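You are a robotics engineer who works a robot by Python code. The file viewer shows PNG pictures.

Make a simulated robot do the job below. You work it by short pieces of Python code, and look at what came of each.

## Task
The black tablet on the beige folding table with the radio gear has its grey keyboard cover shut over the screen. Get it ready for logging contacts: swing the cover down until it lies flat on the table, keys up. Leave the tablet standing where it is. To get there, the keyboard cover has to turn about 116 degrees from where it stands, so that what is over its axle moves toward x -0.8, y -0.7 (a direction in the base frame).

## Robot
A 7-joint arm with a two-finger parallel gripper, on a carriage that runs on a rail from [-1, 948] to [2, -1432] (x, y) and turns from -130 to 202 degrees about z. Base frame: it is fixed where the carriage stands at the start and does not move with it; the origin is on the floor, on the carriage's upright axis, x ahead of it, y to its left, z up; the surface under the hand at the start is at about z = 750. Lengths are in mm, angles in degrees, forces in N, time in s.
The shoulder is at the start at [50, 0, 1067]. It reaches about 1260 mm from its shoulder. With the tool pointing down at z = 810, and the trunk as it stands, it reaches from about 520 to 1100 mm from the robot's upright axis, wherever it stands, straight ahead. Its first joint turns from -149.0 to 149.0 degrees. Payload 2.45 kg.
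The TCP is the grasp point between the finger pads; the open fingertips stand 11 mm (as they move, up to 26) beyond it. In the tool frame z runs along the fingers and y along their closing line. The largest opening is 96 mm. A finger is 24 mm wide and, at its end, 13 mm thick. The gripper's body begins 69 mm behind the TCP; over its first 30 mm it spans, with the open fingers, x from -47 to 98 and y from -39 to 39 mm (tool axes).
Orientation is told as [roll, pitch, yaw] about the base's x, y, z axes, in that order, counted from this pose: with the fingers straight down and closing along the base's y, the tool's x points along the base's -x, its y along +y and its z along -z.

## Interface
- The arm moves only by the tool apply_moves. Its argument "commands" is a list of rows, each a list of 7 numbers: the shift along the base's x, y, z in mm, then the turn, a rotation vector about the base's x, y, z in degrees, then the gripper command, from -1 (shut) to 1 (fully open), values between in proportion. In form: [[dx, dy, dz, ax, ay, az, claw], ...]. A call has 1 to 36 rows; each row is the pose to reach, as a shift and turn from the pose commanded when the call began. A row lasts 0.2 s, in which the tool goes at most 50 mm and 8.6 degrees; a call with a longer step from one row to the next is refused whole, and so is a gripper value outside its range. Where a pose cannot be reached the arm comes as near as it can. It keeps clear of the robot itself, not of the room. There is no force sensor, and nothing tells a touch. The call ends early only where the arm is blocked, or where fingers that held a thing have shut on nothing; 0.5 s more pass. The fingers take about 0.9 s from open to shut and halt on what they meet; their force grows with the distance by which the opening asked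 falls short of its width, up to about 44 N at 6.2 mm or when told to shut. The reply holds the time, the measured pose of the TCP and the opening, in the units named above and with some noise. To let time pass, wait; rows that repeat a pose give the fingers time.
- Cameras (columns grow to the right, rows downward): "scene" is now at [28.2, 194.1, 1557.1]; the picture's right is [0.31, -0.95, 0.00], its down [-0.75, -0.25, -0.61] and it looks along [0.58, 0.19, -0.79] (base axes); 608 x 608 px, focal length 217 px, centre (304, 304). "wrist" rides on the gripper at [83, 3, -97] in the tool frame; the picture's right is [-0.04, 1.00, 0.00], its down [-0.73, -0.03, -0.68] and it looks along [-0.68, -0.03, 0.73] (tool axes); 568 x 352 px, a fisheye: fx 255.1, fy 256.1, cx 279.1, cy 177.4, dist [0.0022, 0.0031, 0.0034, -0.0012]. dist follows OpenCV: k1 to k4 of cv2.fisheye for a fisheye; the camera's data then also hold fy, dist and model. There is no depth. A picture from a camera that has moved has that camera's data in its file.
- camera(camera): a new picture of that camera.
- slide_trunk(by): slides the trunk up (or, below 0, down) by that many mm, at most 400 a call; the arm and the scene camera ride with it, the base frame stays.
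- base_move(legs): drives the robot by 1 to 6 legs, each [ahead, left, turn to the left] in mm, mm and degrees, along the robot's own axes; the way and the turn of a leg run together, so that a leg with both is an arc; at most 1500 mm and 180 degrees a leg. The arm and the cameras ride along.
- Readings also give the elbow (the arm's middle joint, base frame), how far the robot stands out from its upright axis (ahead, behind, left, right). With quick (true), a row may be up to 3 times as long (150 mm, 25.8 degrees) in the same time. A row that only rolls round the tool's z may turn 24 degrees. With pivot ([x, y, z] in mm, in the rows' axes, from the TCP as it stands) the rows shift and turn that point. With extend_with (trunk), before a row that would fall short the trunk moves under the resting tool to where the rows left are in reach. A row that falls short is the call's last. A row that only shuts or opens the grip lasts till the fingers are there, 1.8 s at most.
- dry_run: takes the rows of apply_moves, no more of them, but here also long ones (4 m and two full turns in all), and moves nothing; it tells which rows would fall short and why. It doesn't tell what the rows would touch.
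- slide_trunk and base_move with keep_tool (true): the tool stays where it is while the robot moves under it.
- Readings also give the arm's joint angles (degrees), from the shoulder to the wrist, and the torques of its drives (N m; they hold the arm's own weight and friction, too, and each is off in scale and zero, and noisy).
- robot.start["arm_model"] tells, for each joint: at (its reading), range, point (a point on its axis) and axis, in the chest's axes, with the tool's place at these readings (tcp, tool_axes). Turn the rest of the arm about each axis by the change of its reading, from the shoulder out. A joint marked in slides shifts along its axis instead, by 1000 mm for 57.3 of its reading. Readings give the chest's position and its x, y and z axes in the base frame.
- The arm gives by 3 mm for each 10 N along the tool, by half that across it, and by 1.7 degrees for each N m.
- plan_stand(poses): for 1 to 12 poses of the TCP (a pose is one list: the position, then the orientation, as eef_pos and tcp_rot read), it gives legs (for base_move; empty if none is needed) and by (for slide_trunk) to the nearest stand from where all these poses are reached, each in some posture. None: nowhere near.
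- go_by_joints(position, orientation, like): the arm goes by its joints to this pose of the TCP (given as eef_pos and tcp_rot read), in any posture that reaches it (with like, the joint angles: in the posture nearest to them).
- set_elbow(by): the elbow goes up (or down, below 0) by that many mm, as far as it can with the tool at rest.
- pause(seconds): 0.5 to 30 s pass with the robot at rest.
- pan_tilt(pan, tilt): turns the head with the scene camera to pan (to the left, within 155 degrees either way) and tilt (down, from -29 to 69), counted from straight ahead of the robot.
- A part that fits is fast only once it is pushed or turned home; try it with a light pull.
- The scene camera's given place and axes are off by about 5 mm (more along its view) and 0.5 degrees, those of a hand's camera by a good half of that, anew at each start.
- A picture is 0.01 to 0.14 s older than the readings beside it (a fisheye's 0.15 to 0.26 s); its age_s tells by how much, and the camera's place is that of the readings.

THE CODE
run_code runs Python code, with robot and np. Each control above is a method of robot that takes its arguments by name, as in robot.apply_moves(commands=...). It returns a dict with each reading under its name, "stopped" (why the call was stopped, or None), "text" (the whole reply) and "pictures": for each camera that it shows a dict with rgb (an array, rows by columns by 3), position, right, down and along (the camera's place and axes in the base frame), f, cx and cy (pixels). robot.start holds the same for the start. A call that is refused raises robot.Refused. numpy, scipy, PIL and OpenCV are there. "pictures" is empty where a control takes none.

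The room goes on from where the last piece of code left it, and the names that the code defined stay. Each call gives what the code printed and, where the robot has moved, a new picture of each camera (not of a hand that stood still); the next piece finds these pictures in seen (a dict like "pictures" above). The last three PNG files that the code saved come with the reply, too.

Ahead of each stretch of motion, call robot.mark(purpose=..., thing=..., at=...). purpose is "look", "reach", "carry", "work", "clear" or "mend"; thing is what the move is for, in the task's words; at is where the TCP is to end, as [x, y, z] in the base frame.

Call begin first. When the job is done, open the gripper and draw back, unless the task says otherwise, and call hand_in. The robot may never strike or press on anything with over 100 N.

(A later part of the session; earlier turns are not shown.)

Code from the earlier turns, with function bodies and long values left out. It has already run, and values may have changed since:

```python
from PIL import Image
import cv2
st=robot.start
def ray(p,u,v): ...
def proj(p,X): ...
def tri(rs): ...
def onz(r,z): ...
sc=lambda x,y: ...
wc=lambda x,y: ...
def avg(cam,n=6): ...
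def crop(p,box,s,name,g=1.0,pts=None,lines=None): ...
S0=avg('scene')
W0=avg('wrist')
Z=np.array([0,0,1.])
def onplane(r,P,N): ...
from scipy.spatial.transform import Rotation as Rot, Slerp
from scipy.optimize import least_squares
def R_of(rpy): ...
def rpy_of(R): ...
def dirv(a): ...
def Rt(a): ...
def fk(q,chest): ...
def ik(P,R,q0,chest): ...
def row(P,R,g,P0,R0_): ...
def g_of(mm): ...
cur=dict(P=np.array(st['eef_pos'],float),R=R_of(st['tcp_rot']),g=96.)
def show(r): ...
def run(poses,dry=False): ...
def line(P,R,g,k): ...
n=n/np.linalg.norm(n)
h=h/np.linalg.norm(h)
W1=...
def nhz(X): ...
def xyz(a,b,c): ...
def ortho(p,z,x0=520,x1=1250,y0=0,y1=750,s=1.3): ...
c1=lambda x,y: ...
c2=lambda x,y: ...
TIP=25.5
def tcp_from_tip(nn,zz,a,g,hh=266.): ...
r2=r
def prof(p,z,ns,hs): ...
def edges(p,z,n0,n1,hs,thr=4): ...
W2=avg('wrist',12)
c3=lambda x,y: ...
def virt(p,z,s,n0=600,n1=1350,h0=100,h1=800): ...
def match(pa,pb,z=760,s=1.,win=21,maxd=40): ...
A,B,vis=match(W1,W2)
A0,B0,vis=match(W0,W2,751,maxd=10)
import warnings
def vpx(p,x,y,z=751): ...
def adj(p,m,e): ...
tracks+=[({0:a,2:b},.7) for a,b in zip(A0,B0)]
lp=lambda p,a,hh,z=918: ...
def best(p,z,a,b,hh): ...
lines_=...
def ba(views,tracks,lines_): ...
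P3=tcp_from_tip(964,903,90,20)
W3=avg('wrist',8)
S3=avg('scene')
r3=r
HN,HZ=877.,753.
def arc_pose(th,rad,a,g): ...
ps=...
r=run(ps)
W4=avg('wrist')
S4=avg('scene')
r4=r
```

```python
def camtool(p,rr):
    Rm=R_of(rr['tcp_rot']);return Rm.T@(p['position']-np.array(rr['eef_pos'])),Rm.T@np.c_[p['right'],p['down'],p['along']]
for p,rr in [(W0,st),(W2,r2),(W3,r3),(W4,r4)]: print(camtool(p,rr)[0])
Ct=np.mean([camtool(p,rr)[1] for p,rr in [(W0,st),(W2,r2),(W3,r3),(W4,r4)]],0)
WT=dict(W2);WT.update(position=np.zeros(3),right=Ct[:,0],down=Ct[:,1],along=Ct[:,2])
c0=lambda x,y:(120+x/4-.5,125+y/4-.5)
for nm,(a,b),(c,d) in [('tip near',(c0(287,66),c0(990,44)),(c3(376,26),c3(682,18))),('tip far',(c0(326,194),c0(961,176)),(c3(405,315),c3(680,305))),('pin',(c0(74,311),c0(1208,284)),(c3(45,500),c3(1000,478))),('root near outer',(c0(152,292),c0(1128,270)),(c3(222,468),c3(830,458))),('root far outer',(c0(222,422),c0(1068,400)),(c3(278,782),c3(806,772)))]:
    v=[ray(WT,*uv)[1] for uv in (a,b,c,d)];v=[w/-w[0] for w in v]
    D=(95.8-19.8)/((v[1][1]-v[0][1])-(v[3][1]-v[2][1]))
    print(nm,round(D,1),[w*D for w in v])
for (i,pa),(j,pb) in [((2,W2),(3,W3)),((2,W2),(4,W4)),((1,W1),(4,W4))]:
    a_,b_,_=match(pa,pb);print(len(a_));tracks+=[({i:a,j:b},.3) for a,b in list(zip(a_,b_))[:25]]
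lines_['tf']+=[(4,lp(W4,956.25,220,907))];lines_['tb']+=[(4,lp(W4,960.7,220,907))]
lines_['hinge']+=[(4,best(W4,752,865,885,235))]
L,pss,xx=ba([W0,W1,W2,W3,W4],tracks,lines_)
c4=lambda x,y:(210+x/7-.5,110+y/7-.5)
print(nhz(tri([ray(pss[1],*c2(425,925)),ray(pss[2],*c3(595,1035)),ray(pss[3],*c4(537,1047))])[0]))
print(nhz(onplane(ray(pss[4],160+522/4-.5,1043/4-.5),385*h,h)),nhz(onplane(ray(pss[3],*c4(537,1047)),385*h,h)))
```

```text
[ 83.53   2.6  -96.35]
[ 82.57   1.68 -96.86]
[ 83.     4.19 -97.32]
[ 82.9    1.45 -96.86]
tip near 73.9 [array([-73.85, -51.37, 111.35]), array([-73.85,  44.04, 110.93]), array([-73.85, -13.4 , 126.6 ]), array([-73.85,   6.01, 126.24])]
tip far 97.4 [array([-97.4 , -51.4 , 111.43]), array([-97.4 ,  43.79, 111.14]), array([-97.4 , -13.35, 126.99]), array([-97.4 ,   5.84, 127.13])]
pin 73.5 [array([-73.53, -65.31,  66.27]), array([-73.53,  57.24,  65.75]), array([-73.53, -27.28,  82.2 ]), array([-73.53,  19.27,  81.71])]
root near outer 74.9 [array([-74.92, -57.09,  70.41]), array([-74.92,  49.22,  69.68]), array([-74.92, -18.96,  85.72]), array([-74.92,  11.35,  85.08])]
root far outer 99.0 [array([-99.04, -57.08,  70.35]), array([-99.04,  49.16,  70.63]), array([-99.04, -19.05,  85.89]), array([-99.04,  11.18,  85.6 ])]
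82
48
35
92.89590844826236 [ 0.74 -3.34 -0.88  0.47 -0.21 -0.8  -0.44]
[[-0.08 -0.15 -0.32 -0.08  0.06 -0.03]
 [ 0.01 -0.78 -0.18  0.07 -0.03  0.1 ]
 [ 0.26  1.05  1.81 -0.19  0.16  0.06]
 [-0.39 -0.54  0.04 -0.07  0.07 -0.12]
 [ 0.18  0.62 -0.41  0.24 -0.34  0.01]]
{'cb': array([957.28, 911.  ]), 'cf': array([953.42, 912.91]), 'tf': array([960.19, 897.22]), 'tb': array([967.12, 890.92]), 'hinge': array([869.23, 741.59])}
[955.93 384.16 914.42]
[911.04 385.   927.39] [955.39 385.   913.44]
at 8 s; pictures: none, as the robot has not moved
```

```python
HZ=750.
k=17;ps=[]
th0=np.degrees(np.arctan2(921.57-HZ,HN-915.92));rad0=np.hypot(921.57-HZ,HN-915.92)
for i in range(1,k+1):
    t=i/k;s=0.5*t+0.5*t*t*(3-2*t);th=th0+(31-th0)*s
    ps.append(arc_pose(th,np.interp(s,[0,.3,1],[rad0,170,167]),90-31*s**1.6,20))
t=run(ps,True)
if 'would fall short' not in t:
    robot.mark(purpose='work',thing='keyboard cover',at=ps[-1][0].tolist())
    r=run(ps)
    W5=avg('wrist');S5=avg('scene');r5=r
    crop(W5,(160,0,420,280),4,'w.png',0.6)
    crop(S5,(260,200,380,320),8,'s.png',0.6)
    print(nhz(W5['position']),nhz(np.array(r['eef_pos'])),nhz(cur['P']))
```

```text
every row is in reach
{'stopped': None, 'clock': 12.0, 'eef_pos': [710.2, 266.0, 853.3], 'tcp_rot': [30.9, 0.2, -48.8], 'opening': 20.1, 'joint angles': [-18.5, 87.3, 5.2, 3.3, 13.5, -59.2, 63.3], 'joint torques': [1.28, 21.11, -2.94, -0.68, 0.32, 0.92, -0.1], 'chest position': [0.4, -1.1, 1068.0]}
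[662.44 182.76 938.3 ] [710.19 266.02 853.3 ] [712.15 266.   852.72]
at 12 s; pictures: scene, wrist, w.png, s.png
```

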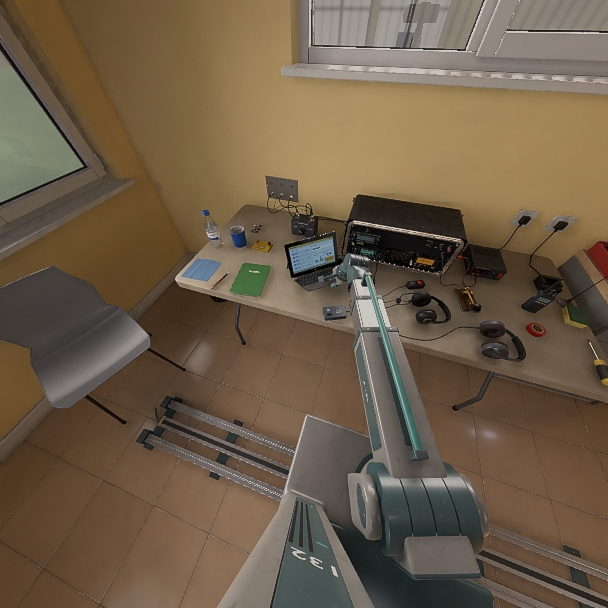

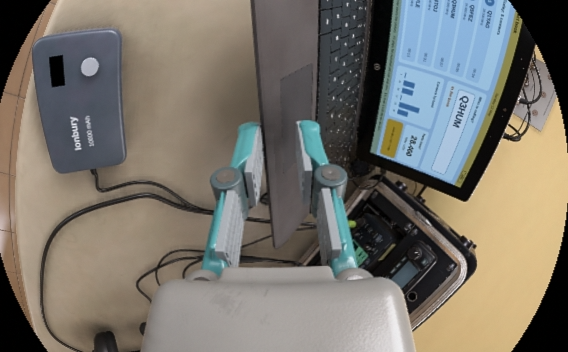

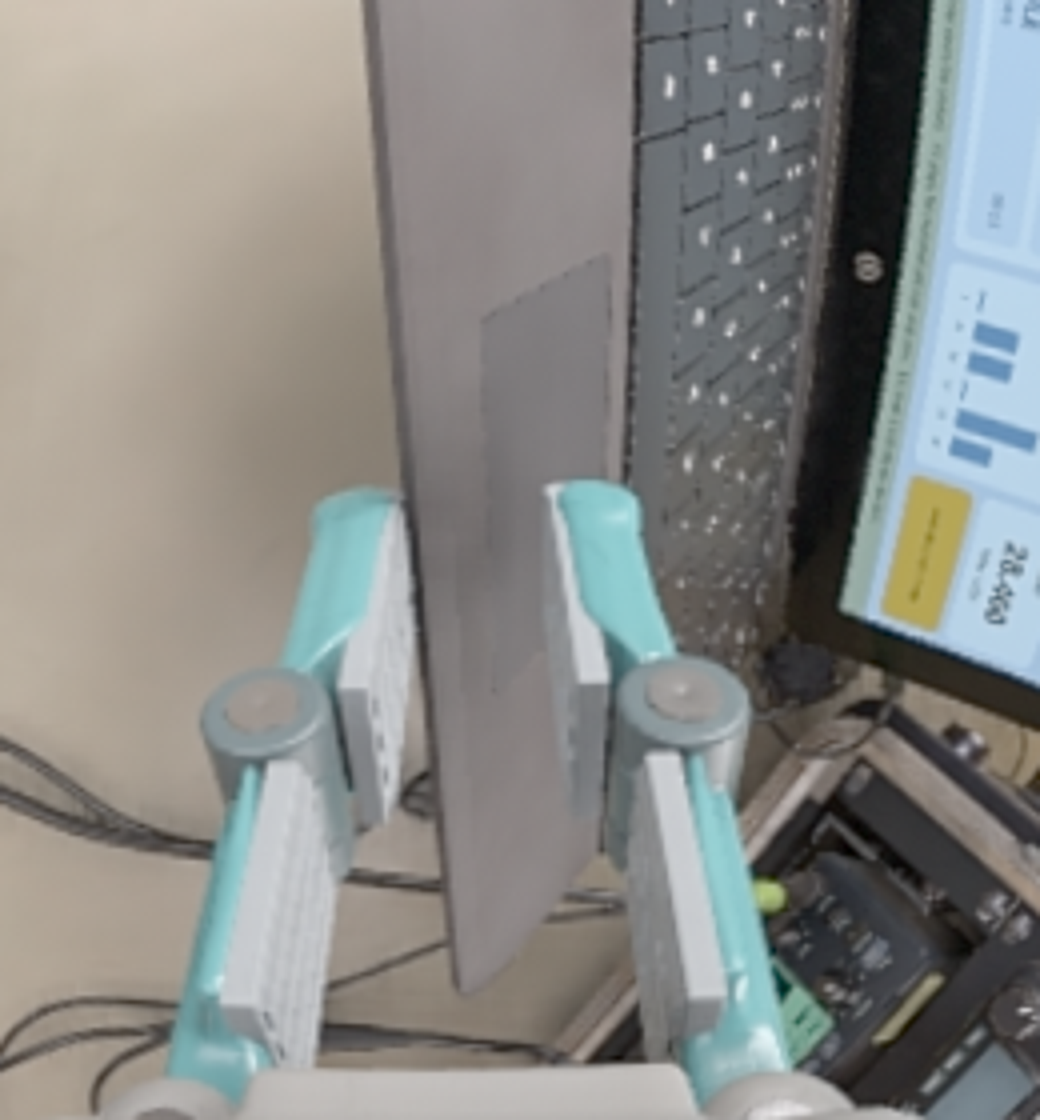

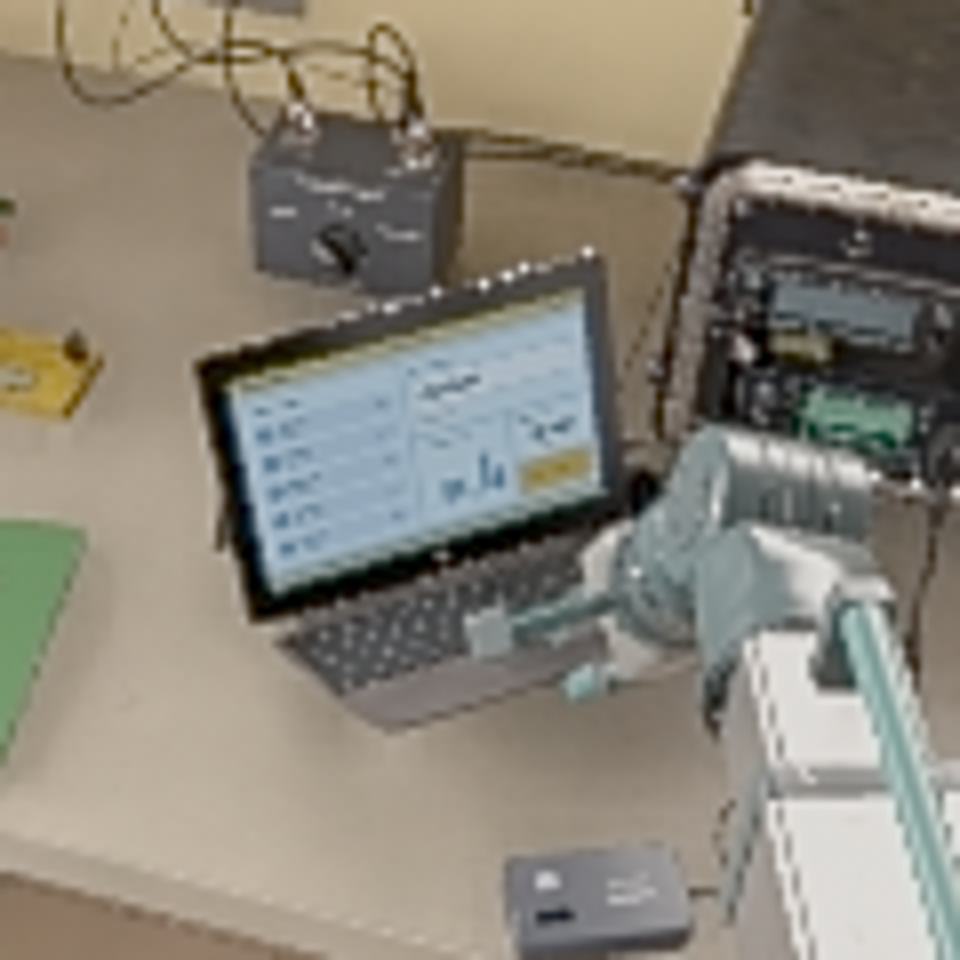

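```python
def calcam(p,rr):
    q=dict(p);Rm=R_of(rr['tcp_rot']);q['position']=np.array(rr['eef_pos'])+Rm@np.array([86,3.7,TIP-126.7]);C=Rm@Ct
    q.update(right=C[:,0],down=C[:,1],along=C[:,2]);return q
def tips(rr):
    Rm=R_of(rr['tcp_rot']);g=rr['opening'];return [nhz(np.array(rr['eef_pos'])+Rm@np.array([0,y,TIP])) for y in (g/2,-g/2,-g/2-13)]
c5=lambda x,y:(160+x/4-.5,y/4-.5)
C5=calcam(W5,r5);C4=calcam(W4,r4);C3=calcam(W3,r3);C2=calcam(W2,r2);C0=calcam(W0,st)
print(tips(r5))
for hh in (380,385,390):
    print(hh,[nhz(onplane(rr,hh*h,h)) for rr in (ray(C3,*c4(537,1047)),ray(C4,*c5(522,1043)),ray(C5,*c5(468,995)))])
X=onplane(ray(C5,*c5(468,995)),385*h,h);print('corner in tool',R_of(r5['tcp_rot']).T@(X-np.array(r5['eef_pos'])))
# hinge line and table points
for zz in (748,752,756): print(zz,[nhz(onz(ray(C5,*c5(*uv)),zz)) for uv in [(848,20),(815,300),(790,500)]],nhz(onz(ray(C4,*c5(360,200)),zz)),nhz(onz(ray(C0,*wc(543,125)),zz)))
for uv in [(126,165),(124,100),(120,32)]: print('box',nhz(onz(ray(C5,*uv),750)))
a,_,_=virt(C5,751,1.6,580,900,130,620);b,_,_=virt(C0,751,1.6,580,900,130,620);c,_,_=virt(C4,751,1.6,580,900,130,620)
Image.fromarray(np.hstack([a,b,c])).save('m.png')
```

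```text
[array([731.91, 265.91, 836.58]), array([714.67, 265.91, 826.26]), array([703.51, 265.91, 819.58])]
380 [array([954.97, 380.  , 923.87]), array([911.22, 380.  , 938.68]), array([715.23, 380.  , 831.15])]
385 [array([954.93, 385.  , 921.11]), array([911.27, 385.  , 935.94]), array([716.58, 385.  , 828.37])]
390 [array([954.9 , 390.  , 918.36]), array([911.31, 390.  , 933.19]), array([717.94, 390.  , 825.58])]
corner in tool [-119.09   -7.34   24.18]
748 [array([891.4 , 196.09, 748.  ]), array([887.95, 280.04, 748.  ]), array([888.65, 350.11, 748.  ])] [871.83 254.   748.  ] [880.16 159.91 748.  ]
752 [array([886.66, 195.77, 752.  ]), array([883.28, 277.99, 752.  ]), array([883.96, 346.61, 752.  ])] [872.33 253.03 752.  ] [877.55 160.97 752.  ]
756 [array([881.92, 195.45, 756.  ]), array([878.62, 275.94, 756.  ]), array([879.28, 343.12, 756.  ])] [872.84 252.06 756.  ] [874.95 162.03 756.  ]
box [621.5  293.82 750.  ]
box [640.51 240.67 750.  ]
box [651.61 191.76 750.  ]
at 12 s; pictures: m.png
```

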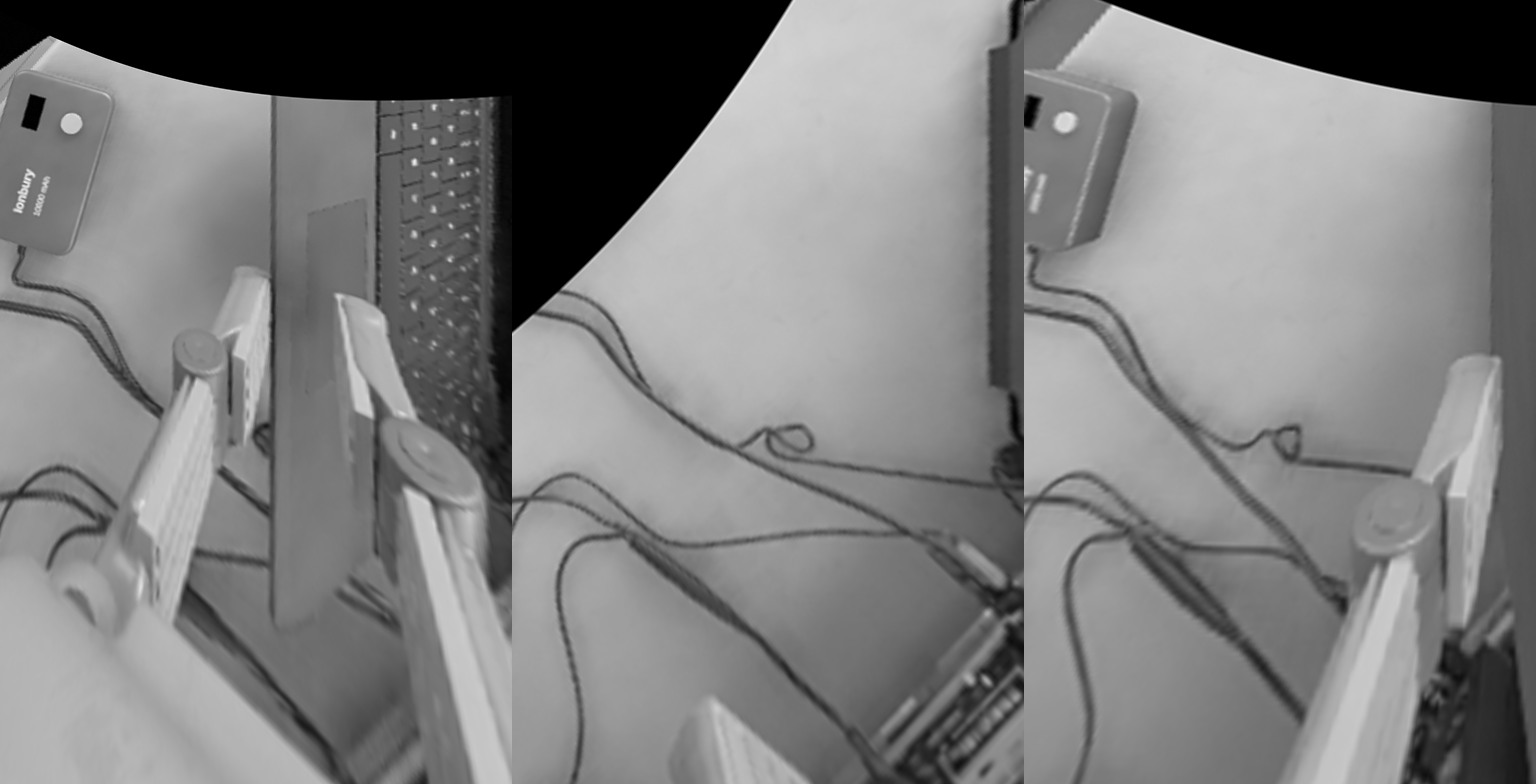

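```python
C1=calcam(W1,dict(eef_pos=[918.9,444.4,983.2],tcp_rot=[-10.2,0.2,-48.9]))
def sweep(pa,pb,box,zs):
    o=[]
    for z in zs:
        a=virt(pa,z,1.5,*box)[0].astype(np.float32);b=virt(pb,z,1.5,box[0],box[1],box[2]-4,box[3]+4)[0].astype(np.float32)
        f=lambda a:cv2.GaussianBlur(a,(0,0),1.5)-cv2.GaussianBlur(a,(0,0),8)
        o.append(cv2.matchTemplate(f(b),f(a),cv2.TM_CCOEFF_NORMED).max())
    i=int(np.argmax(o));return float(zs[i]),round(float(o[i]),2)
zs=np.arange(735,800,.5)
for nm,box in [('cables',(590,650,305,370)),('boxtop',(615,645,195,275)),('cables2',(600,630,410,520))]:
    print(nm,[sweep(C5,p,box,zs) for p in (C1,C2,C3,C4)])
print('table texture',[sweep(a,b,(700,850,230,350),zs) for a,b in [(C0,C4),(C0,C3),(C0,C2)]])
print('cables',[sweep(a,b,(600,740,350,470),zs) for a,b in [(C0,C4),(C0,C3),(C0,C2)]])
for uv in [(126,165),(124,100),(120,32)]: print('box',nhz(onz(ray(C5,*uv),776)))
crop(W5,(235,100,335,260),7,'w.png',0.6)
```

```text
cables [(753.0, 0.91), (744.5, 0.91), (746.5, 0.89), (756.0, 0.91)]
boxtop [(770.5, 0.73), (762.5, 0.75), (764.5, 0.74), (774.0, 0.74)]
cables2 [(752.5, 0.75), (744.5, 0.77), (746.0, 0.8), (753.0, 0.72)]
table texture [(753.0, 0.67), (747.0, 0.62), (745.5, 0.6)]
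cables [(754.5, 0.55), (747.5, 0.51), (746.0, 0.5)]
box [626.87 278.49 776.  ]
box [643.3  232.52 776.  ]
box [652.91 190.23 776.  ]
at 12 s; pictures: w.png
```

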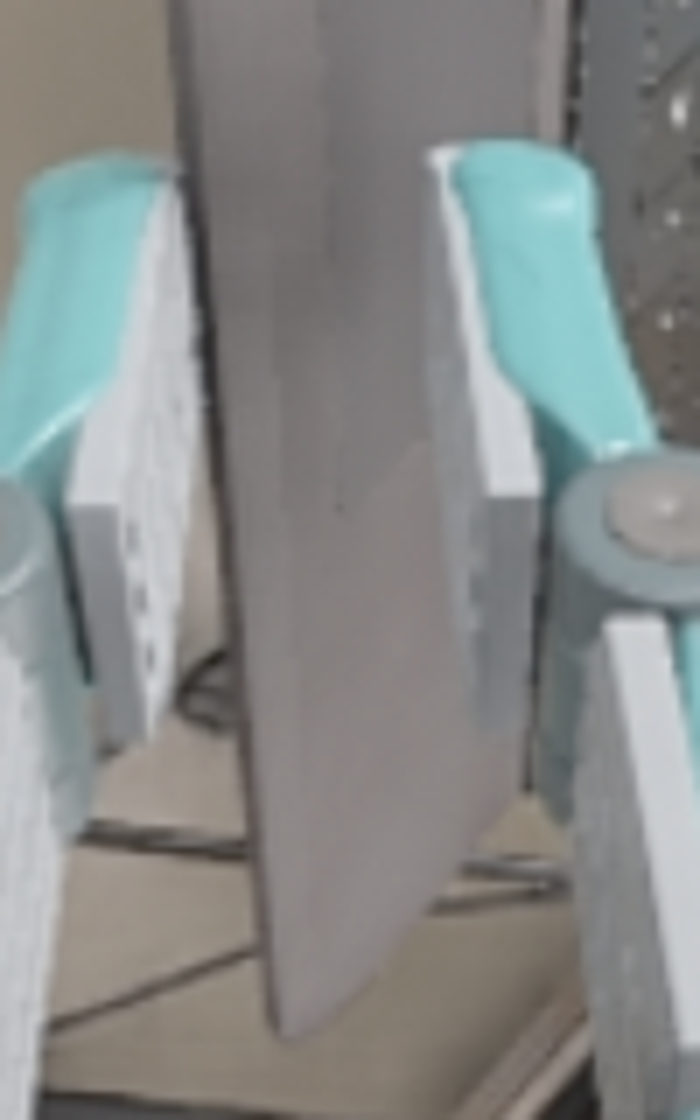

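```python
def fpose(nn,zz,a,g=20):
    R=Rt(a);return (xyz(nn,266.,zz)-R@np.array([0,-g/2,TIP]),R,g)
HN,HZ=881.,755.
def farc(th,rad,a):
    t=np.radians(th);return fpose(HN-rad*np.cos(t),HZ+rad*np.sin(t),a)
print(nhz(cur['P']+cur['R']@np.array([0,-10,TIP])))
ps=[farc(*w) for w in [(22.9,177.3,57),(22.1,175,53.5),(21,172.3,49.5),(19.5,169.5,45.5),(17.6,167,42),(15.3,165.5,40),(12.7,165,39),(10,165,39),(7.6,165,39),(5.7,165.5,39.5),(4.5,166,40.5),(3.9,166.5,41.5)]]
t=run(ps,True)
if 'would fall short' not in t:
    robot.mark(purpose='work',thing='keyboard cover',at=ps[-1][0].tolist())
    r=run(ps)
    W6=avg('wrist');S6=avg('scene');r6=r;C6=calcam(W6,r6)
    crop(W6,(130,0,420,280),4,'w.png',0.6)
    crop(S6,(260,200,380,320),8,'s.png',0.6)
    print(nhz(np.array(r['eef_pos'])),nhz(cur['P']),tips(r))
```

```text
[716.71 266.   825.71]
every row is in reach
{'stopped': None, 'clock': 14.7, 'eef_pos': [703.2, 259.2, 790.9], 'tcp_rot': [48.8, -0.1, -48.9], 'opening': 20.1, 'joint angles': [-16.1, 76.3, 4.0, 2.2, 33.6, -35.1, 44.4], 'joint torques': [0.1, 20.4, -12.51, -7.48, 0.4, 0.93, -0.01], 'chest position': [0.4, -1.2, 1068.0]}
[700.45 266.54 790.9 ] [702.41 266.   790.71] [array([726.26, 266.55, 781.67]), array([713.02, 266.58, 766.54]), array([704.45, 266.6 , 756.76])]
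at 15 s; pictures: scene, wrist, w.png, s.png
```

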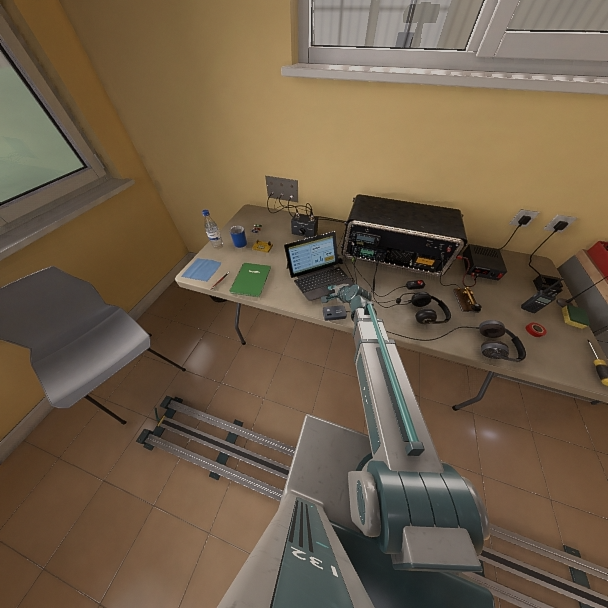

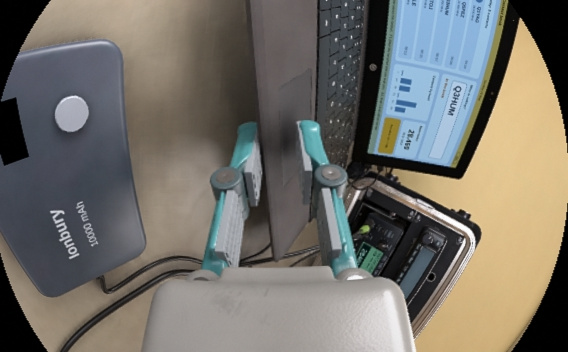

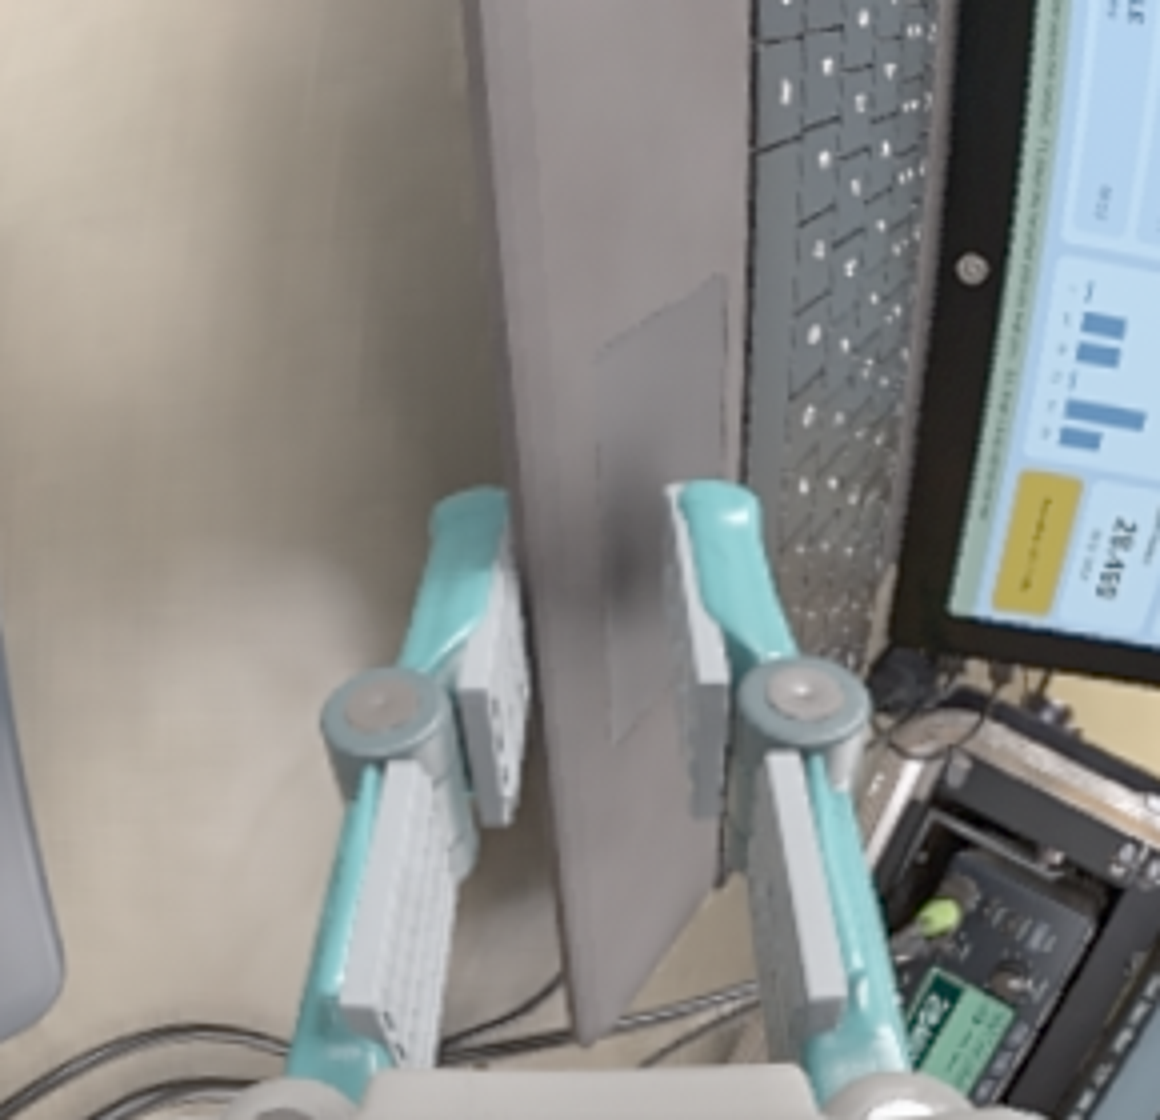

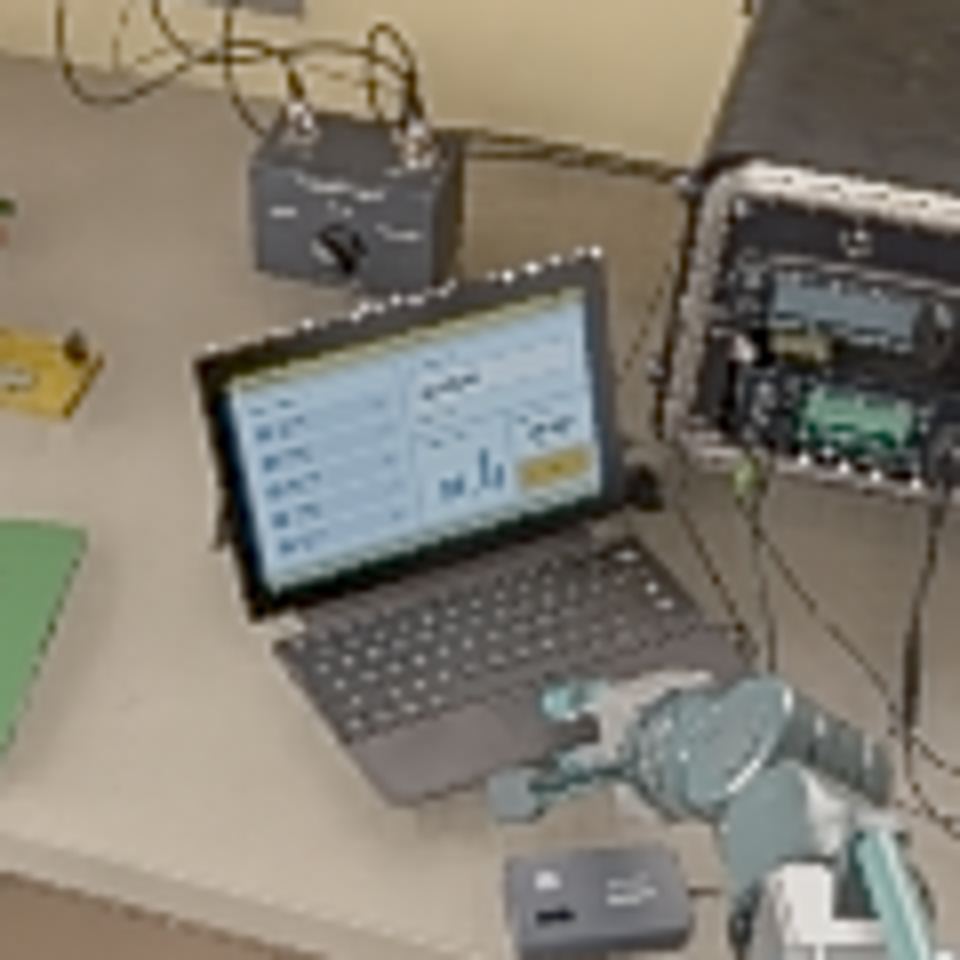

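```python
c6=lambda x,y:(130+x/4-.5,y/4-.5)
for hh in (380,385): print(nhz(onplane(ray(C6,*c6(588,1042)),hh*h,h)))
print('cables',sweep(C5,C6,(590,650,305,370),zs),'box',sweep(C5,C6,(600,635,205,270),zs),'tex',sweep(C5,C6,(660,690,200,240),zs))
for p in (C5,C6):
    print(nhz(p['position']))
print('logo',[nhz(tri([ray(C5,*c5(868,267)),ray(C6,*c6(971,269))])[0])])
```

```text
[702.32 380.   780.28]
[704.22 385.   778.27]
cables (748.5, 0.78) box (757.5, 0.87) tex (735.0, 0.41)
[661.2  180.44 942.34]
[626.69 180.46 860.19]
logo [array([901.45, 268.61, 755.7 ])]
at 15 s; pictures: none, as the robot has not moved
```

```python
ps=[fpose(*w) for w in [(713.7,765,42.5),(711.8,763.3,44.5),(709.6,762,47),(707.4,761.1,49.5),(705.2,760.5,52),(703,760,54),(700.5,760,55.5),(697.5,760.5,57)]]
robot.mark(purpose='work',thing='keyboard cover',at=ps[-1][0].tolist())
r=run(ps)
W7=avg('wrist');S7=avg('scene');r7=r;C7=calcam(W7,r7)
crop(W7,(130,0,420,280),4,'w.png',0.6)
crop(S7,(260,200,380,320),8,'s.png',0.6)
print(nhz(np.array(r['eef_pos'])),nhz(cur['P']),tips(r))
```

```text
{'stopped': None, 'clock': 16.9, 'eef_pos': [696.6, 252.8, 787.5], 'tcp_rot': [33.0, 0.0, -48.8], 'opening': 19.6, 'joint angles': [-17.5, 80.3, 4.7, 2.9, 16.4, -50.8, 59.3], 'joint torques': [0.3, 20.09, -9.81, -6.16, 0.16, 0.63, 0.03], 'chest position': [0.4, -1.2, 1068.1]}
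[691.27 267.03 787.5 ] [692.   266.   787.33] [array([713.38, 266.98, 771.45]), array([696.94, 267.02, 760.78]), array([686.04, 267.05, 753.7 ])]
at 17 s; pictures: scene, wrist, w.png, s.png
```

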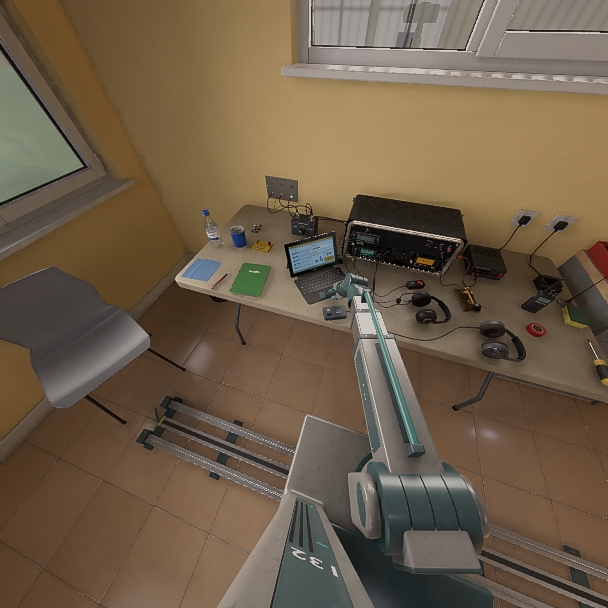

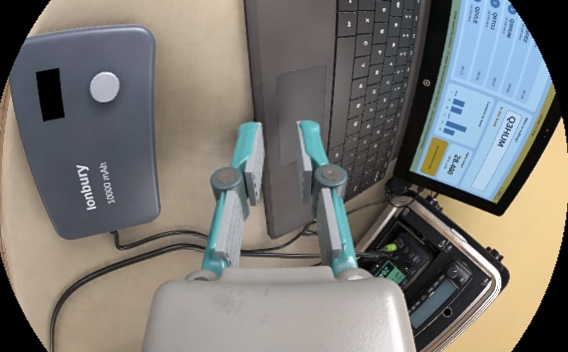

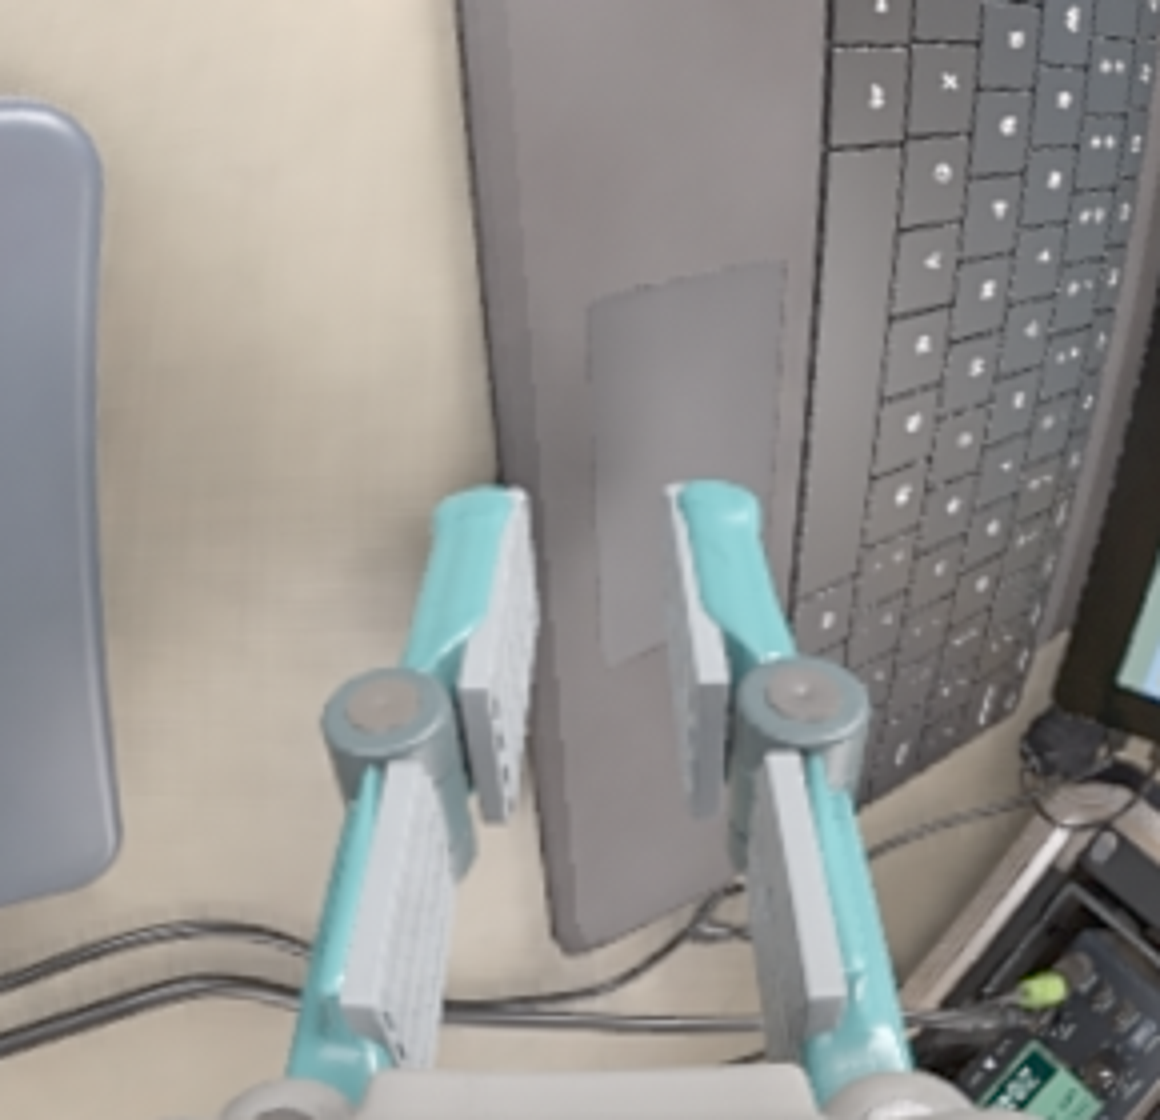

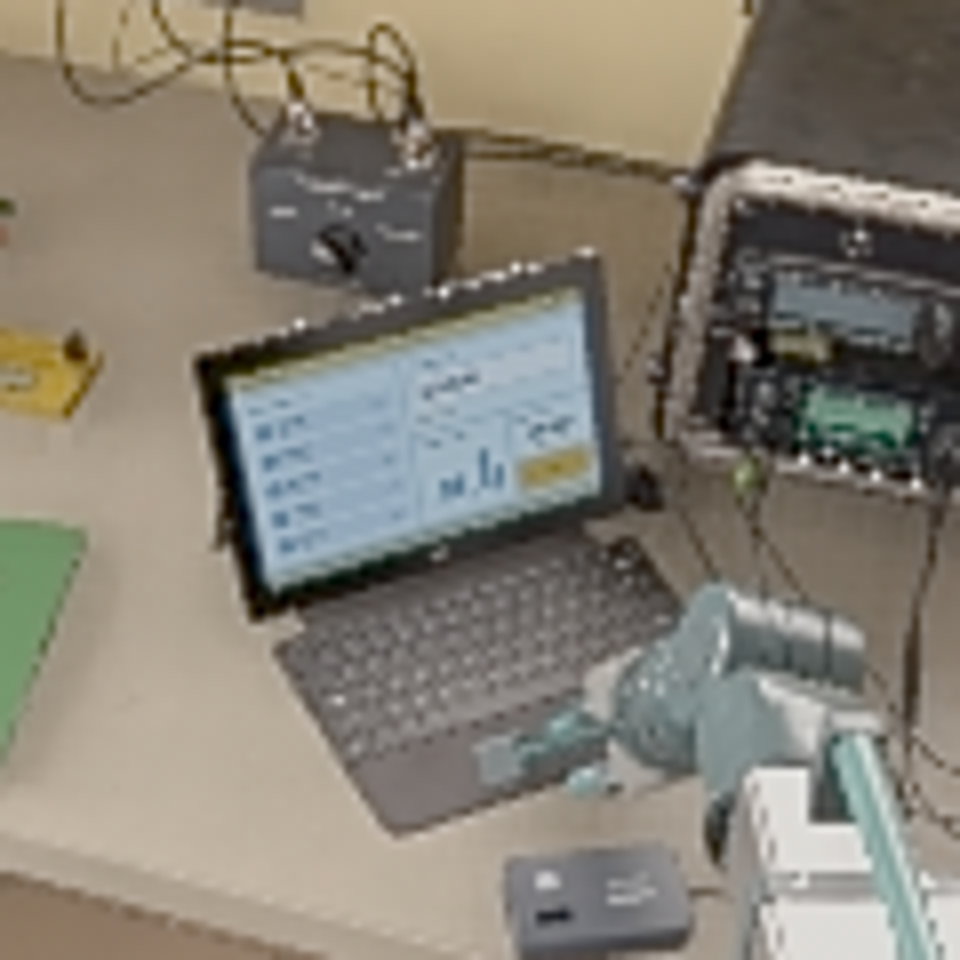

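```python
print('corner',nhz(onplane(ray(C7,*c6(572,952)),383*h,h)))
P8=cur['P']+170*Z-35*n
ps=line(P8,Rt(65),96,9)
ps=[(P,R,g) for (P,R,_),g in zip(ps,[20,20,20,40,60,80,96,96,96])]
t=run(ps,True)
if 'would fall short' not in t:
    robot.mark(purpose='clear',thing='keyboard cover',at=P8.tolist())
    r=run(ps)
    W8=avg('wrist');S8=avg('scene')
    crop(W8,(120,0,480,300),3,'w.png',0.7)
    crop(S8,(260,200,380,320),8,'s.png',0.6)
    d=np.abs(S8['rgb']-S0['rgb']).mean(2);Image.fromarray((d*4).clip(0,255).astype(np.uint8)).crop((160,150,608,420)).resize((1344,810)).save('d.png')
```

```text
corner [700.97 383.   752.68]
every row is in reach
{'stopped': None, 'clock': 19.1, 'eef_pos': [667.6, 229.7, 955.2], 'tcp_rot': [25.2, 0.0, -48.9], 'opening': 96.0, 'joint angles': [-17.1, 98.4, 4.3, 2.6, 10.3, -75.4, 65.4], 'joint torques': [0.42, 19.53, 7.17, 7.01, 0.16, 0.51, -0.05], 'chest position': [0.4, -1.2, 1068.0]}
at 19 s; pictures: scene, wrist, w.png, s.png, d.png
```

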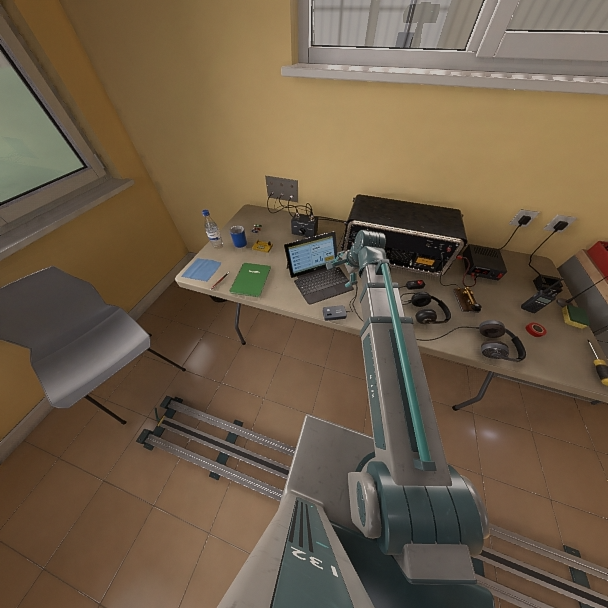

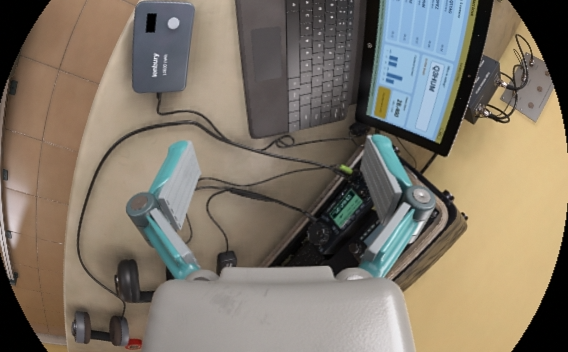

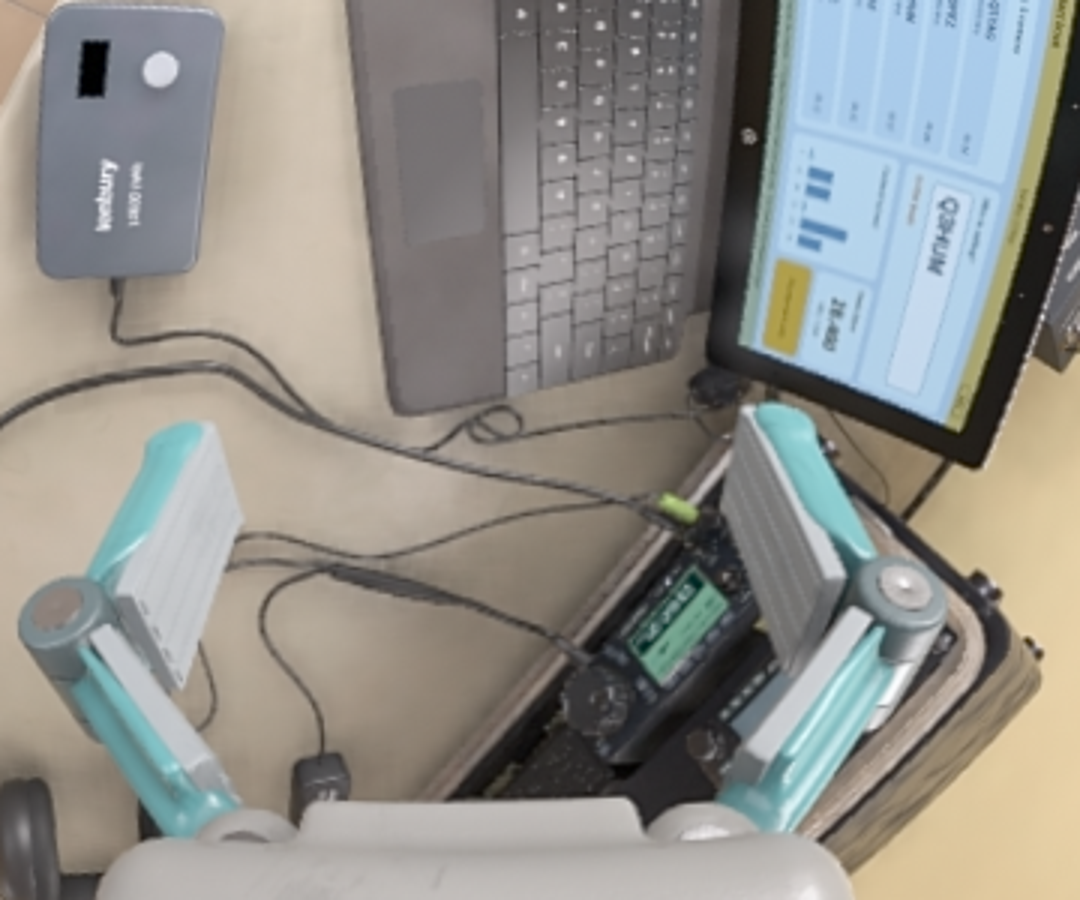

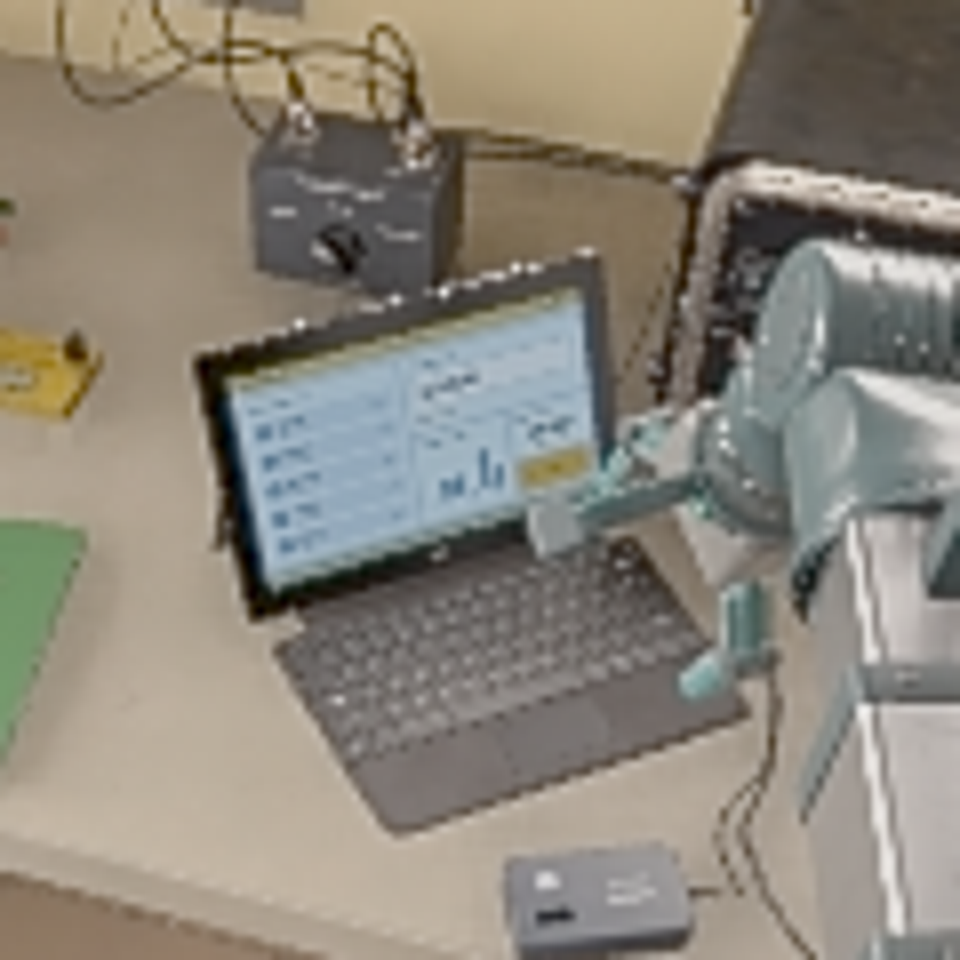

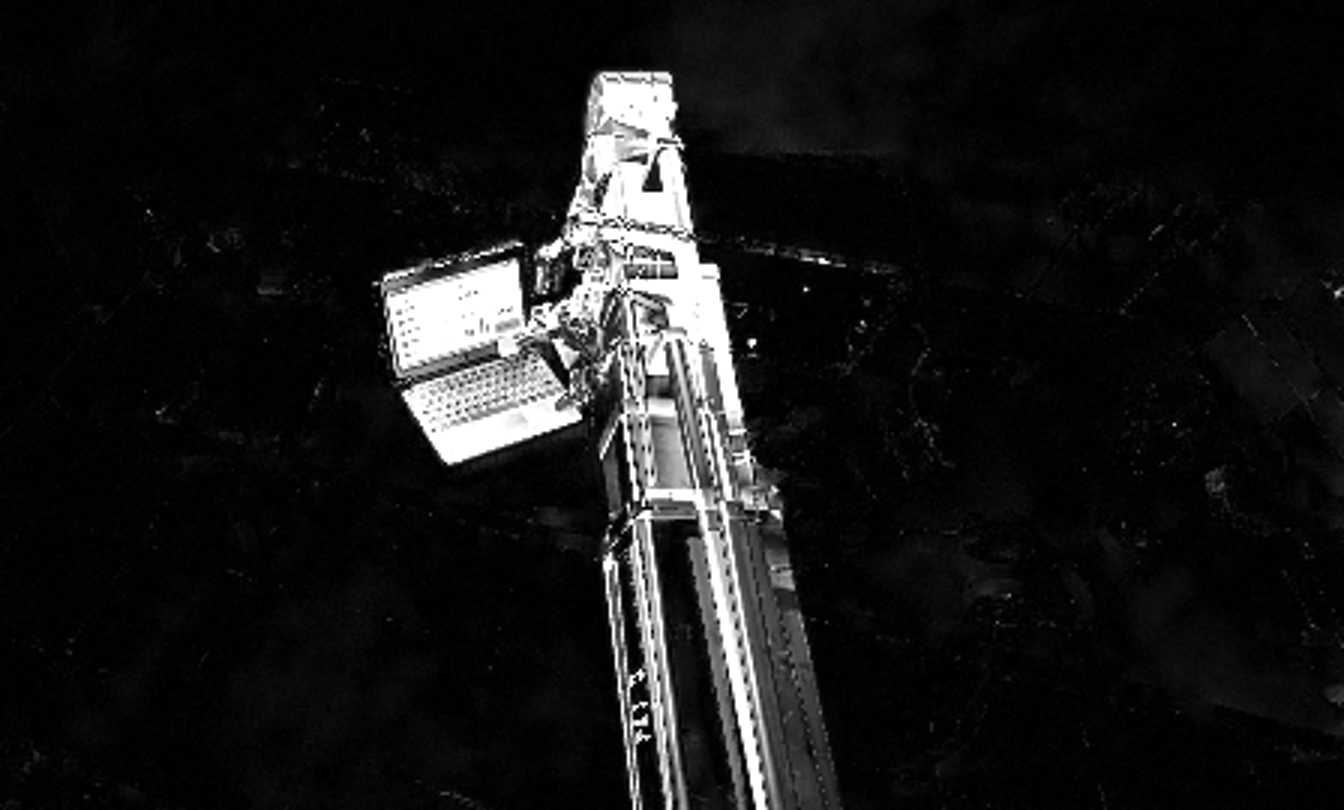

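Request:
hand_in()

```text
Handed in.
```

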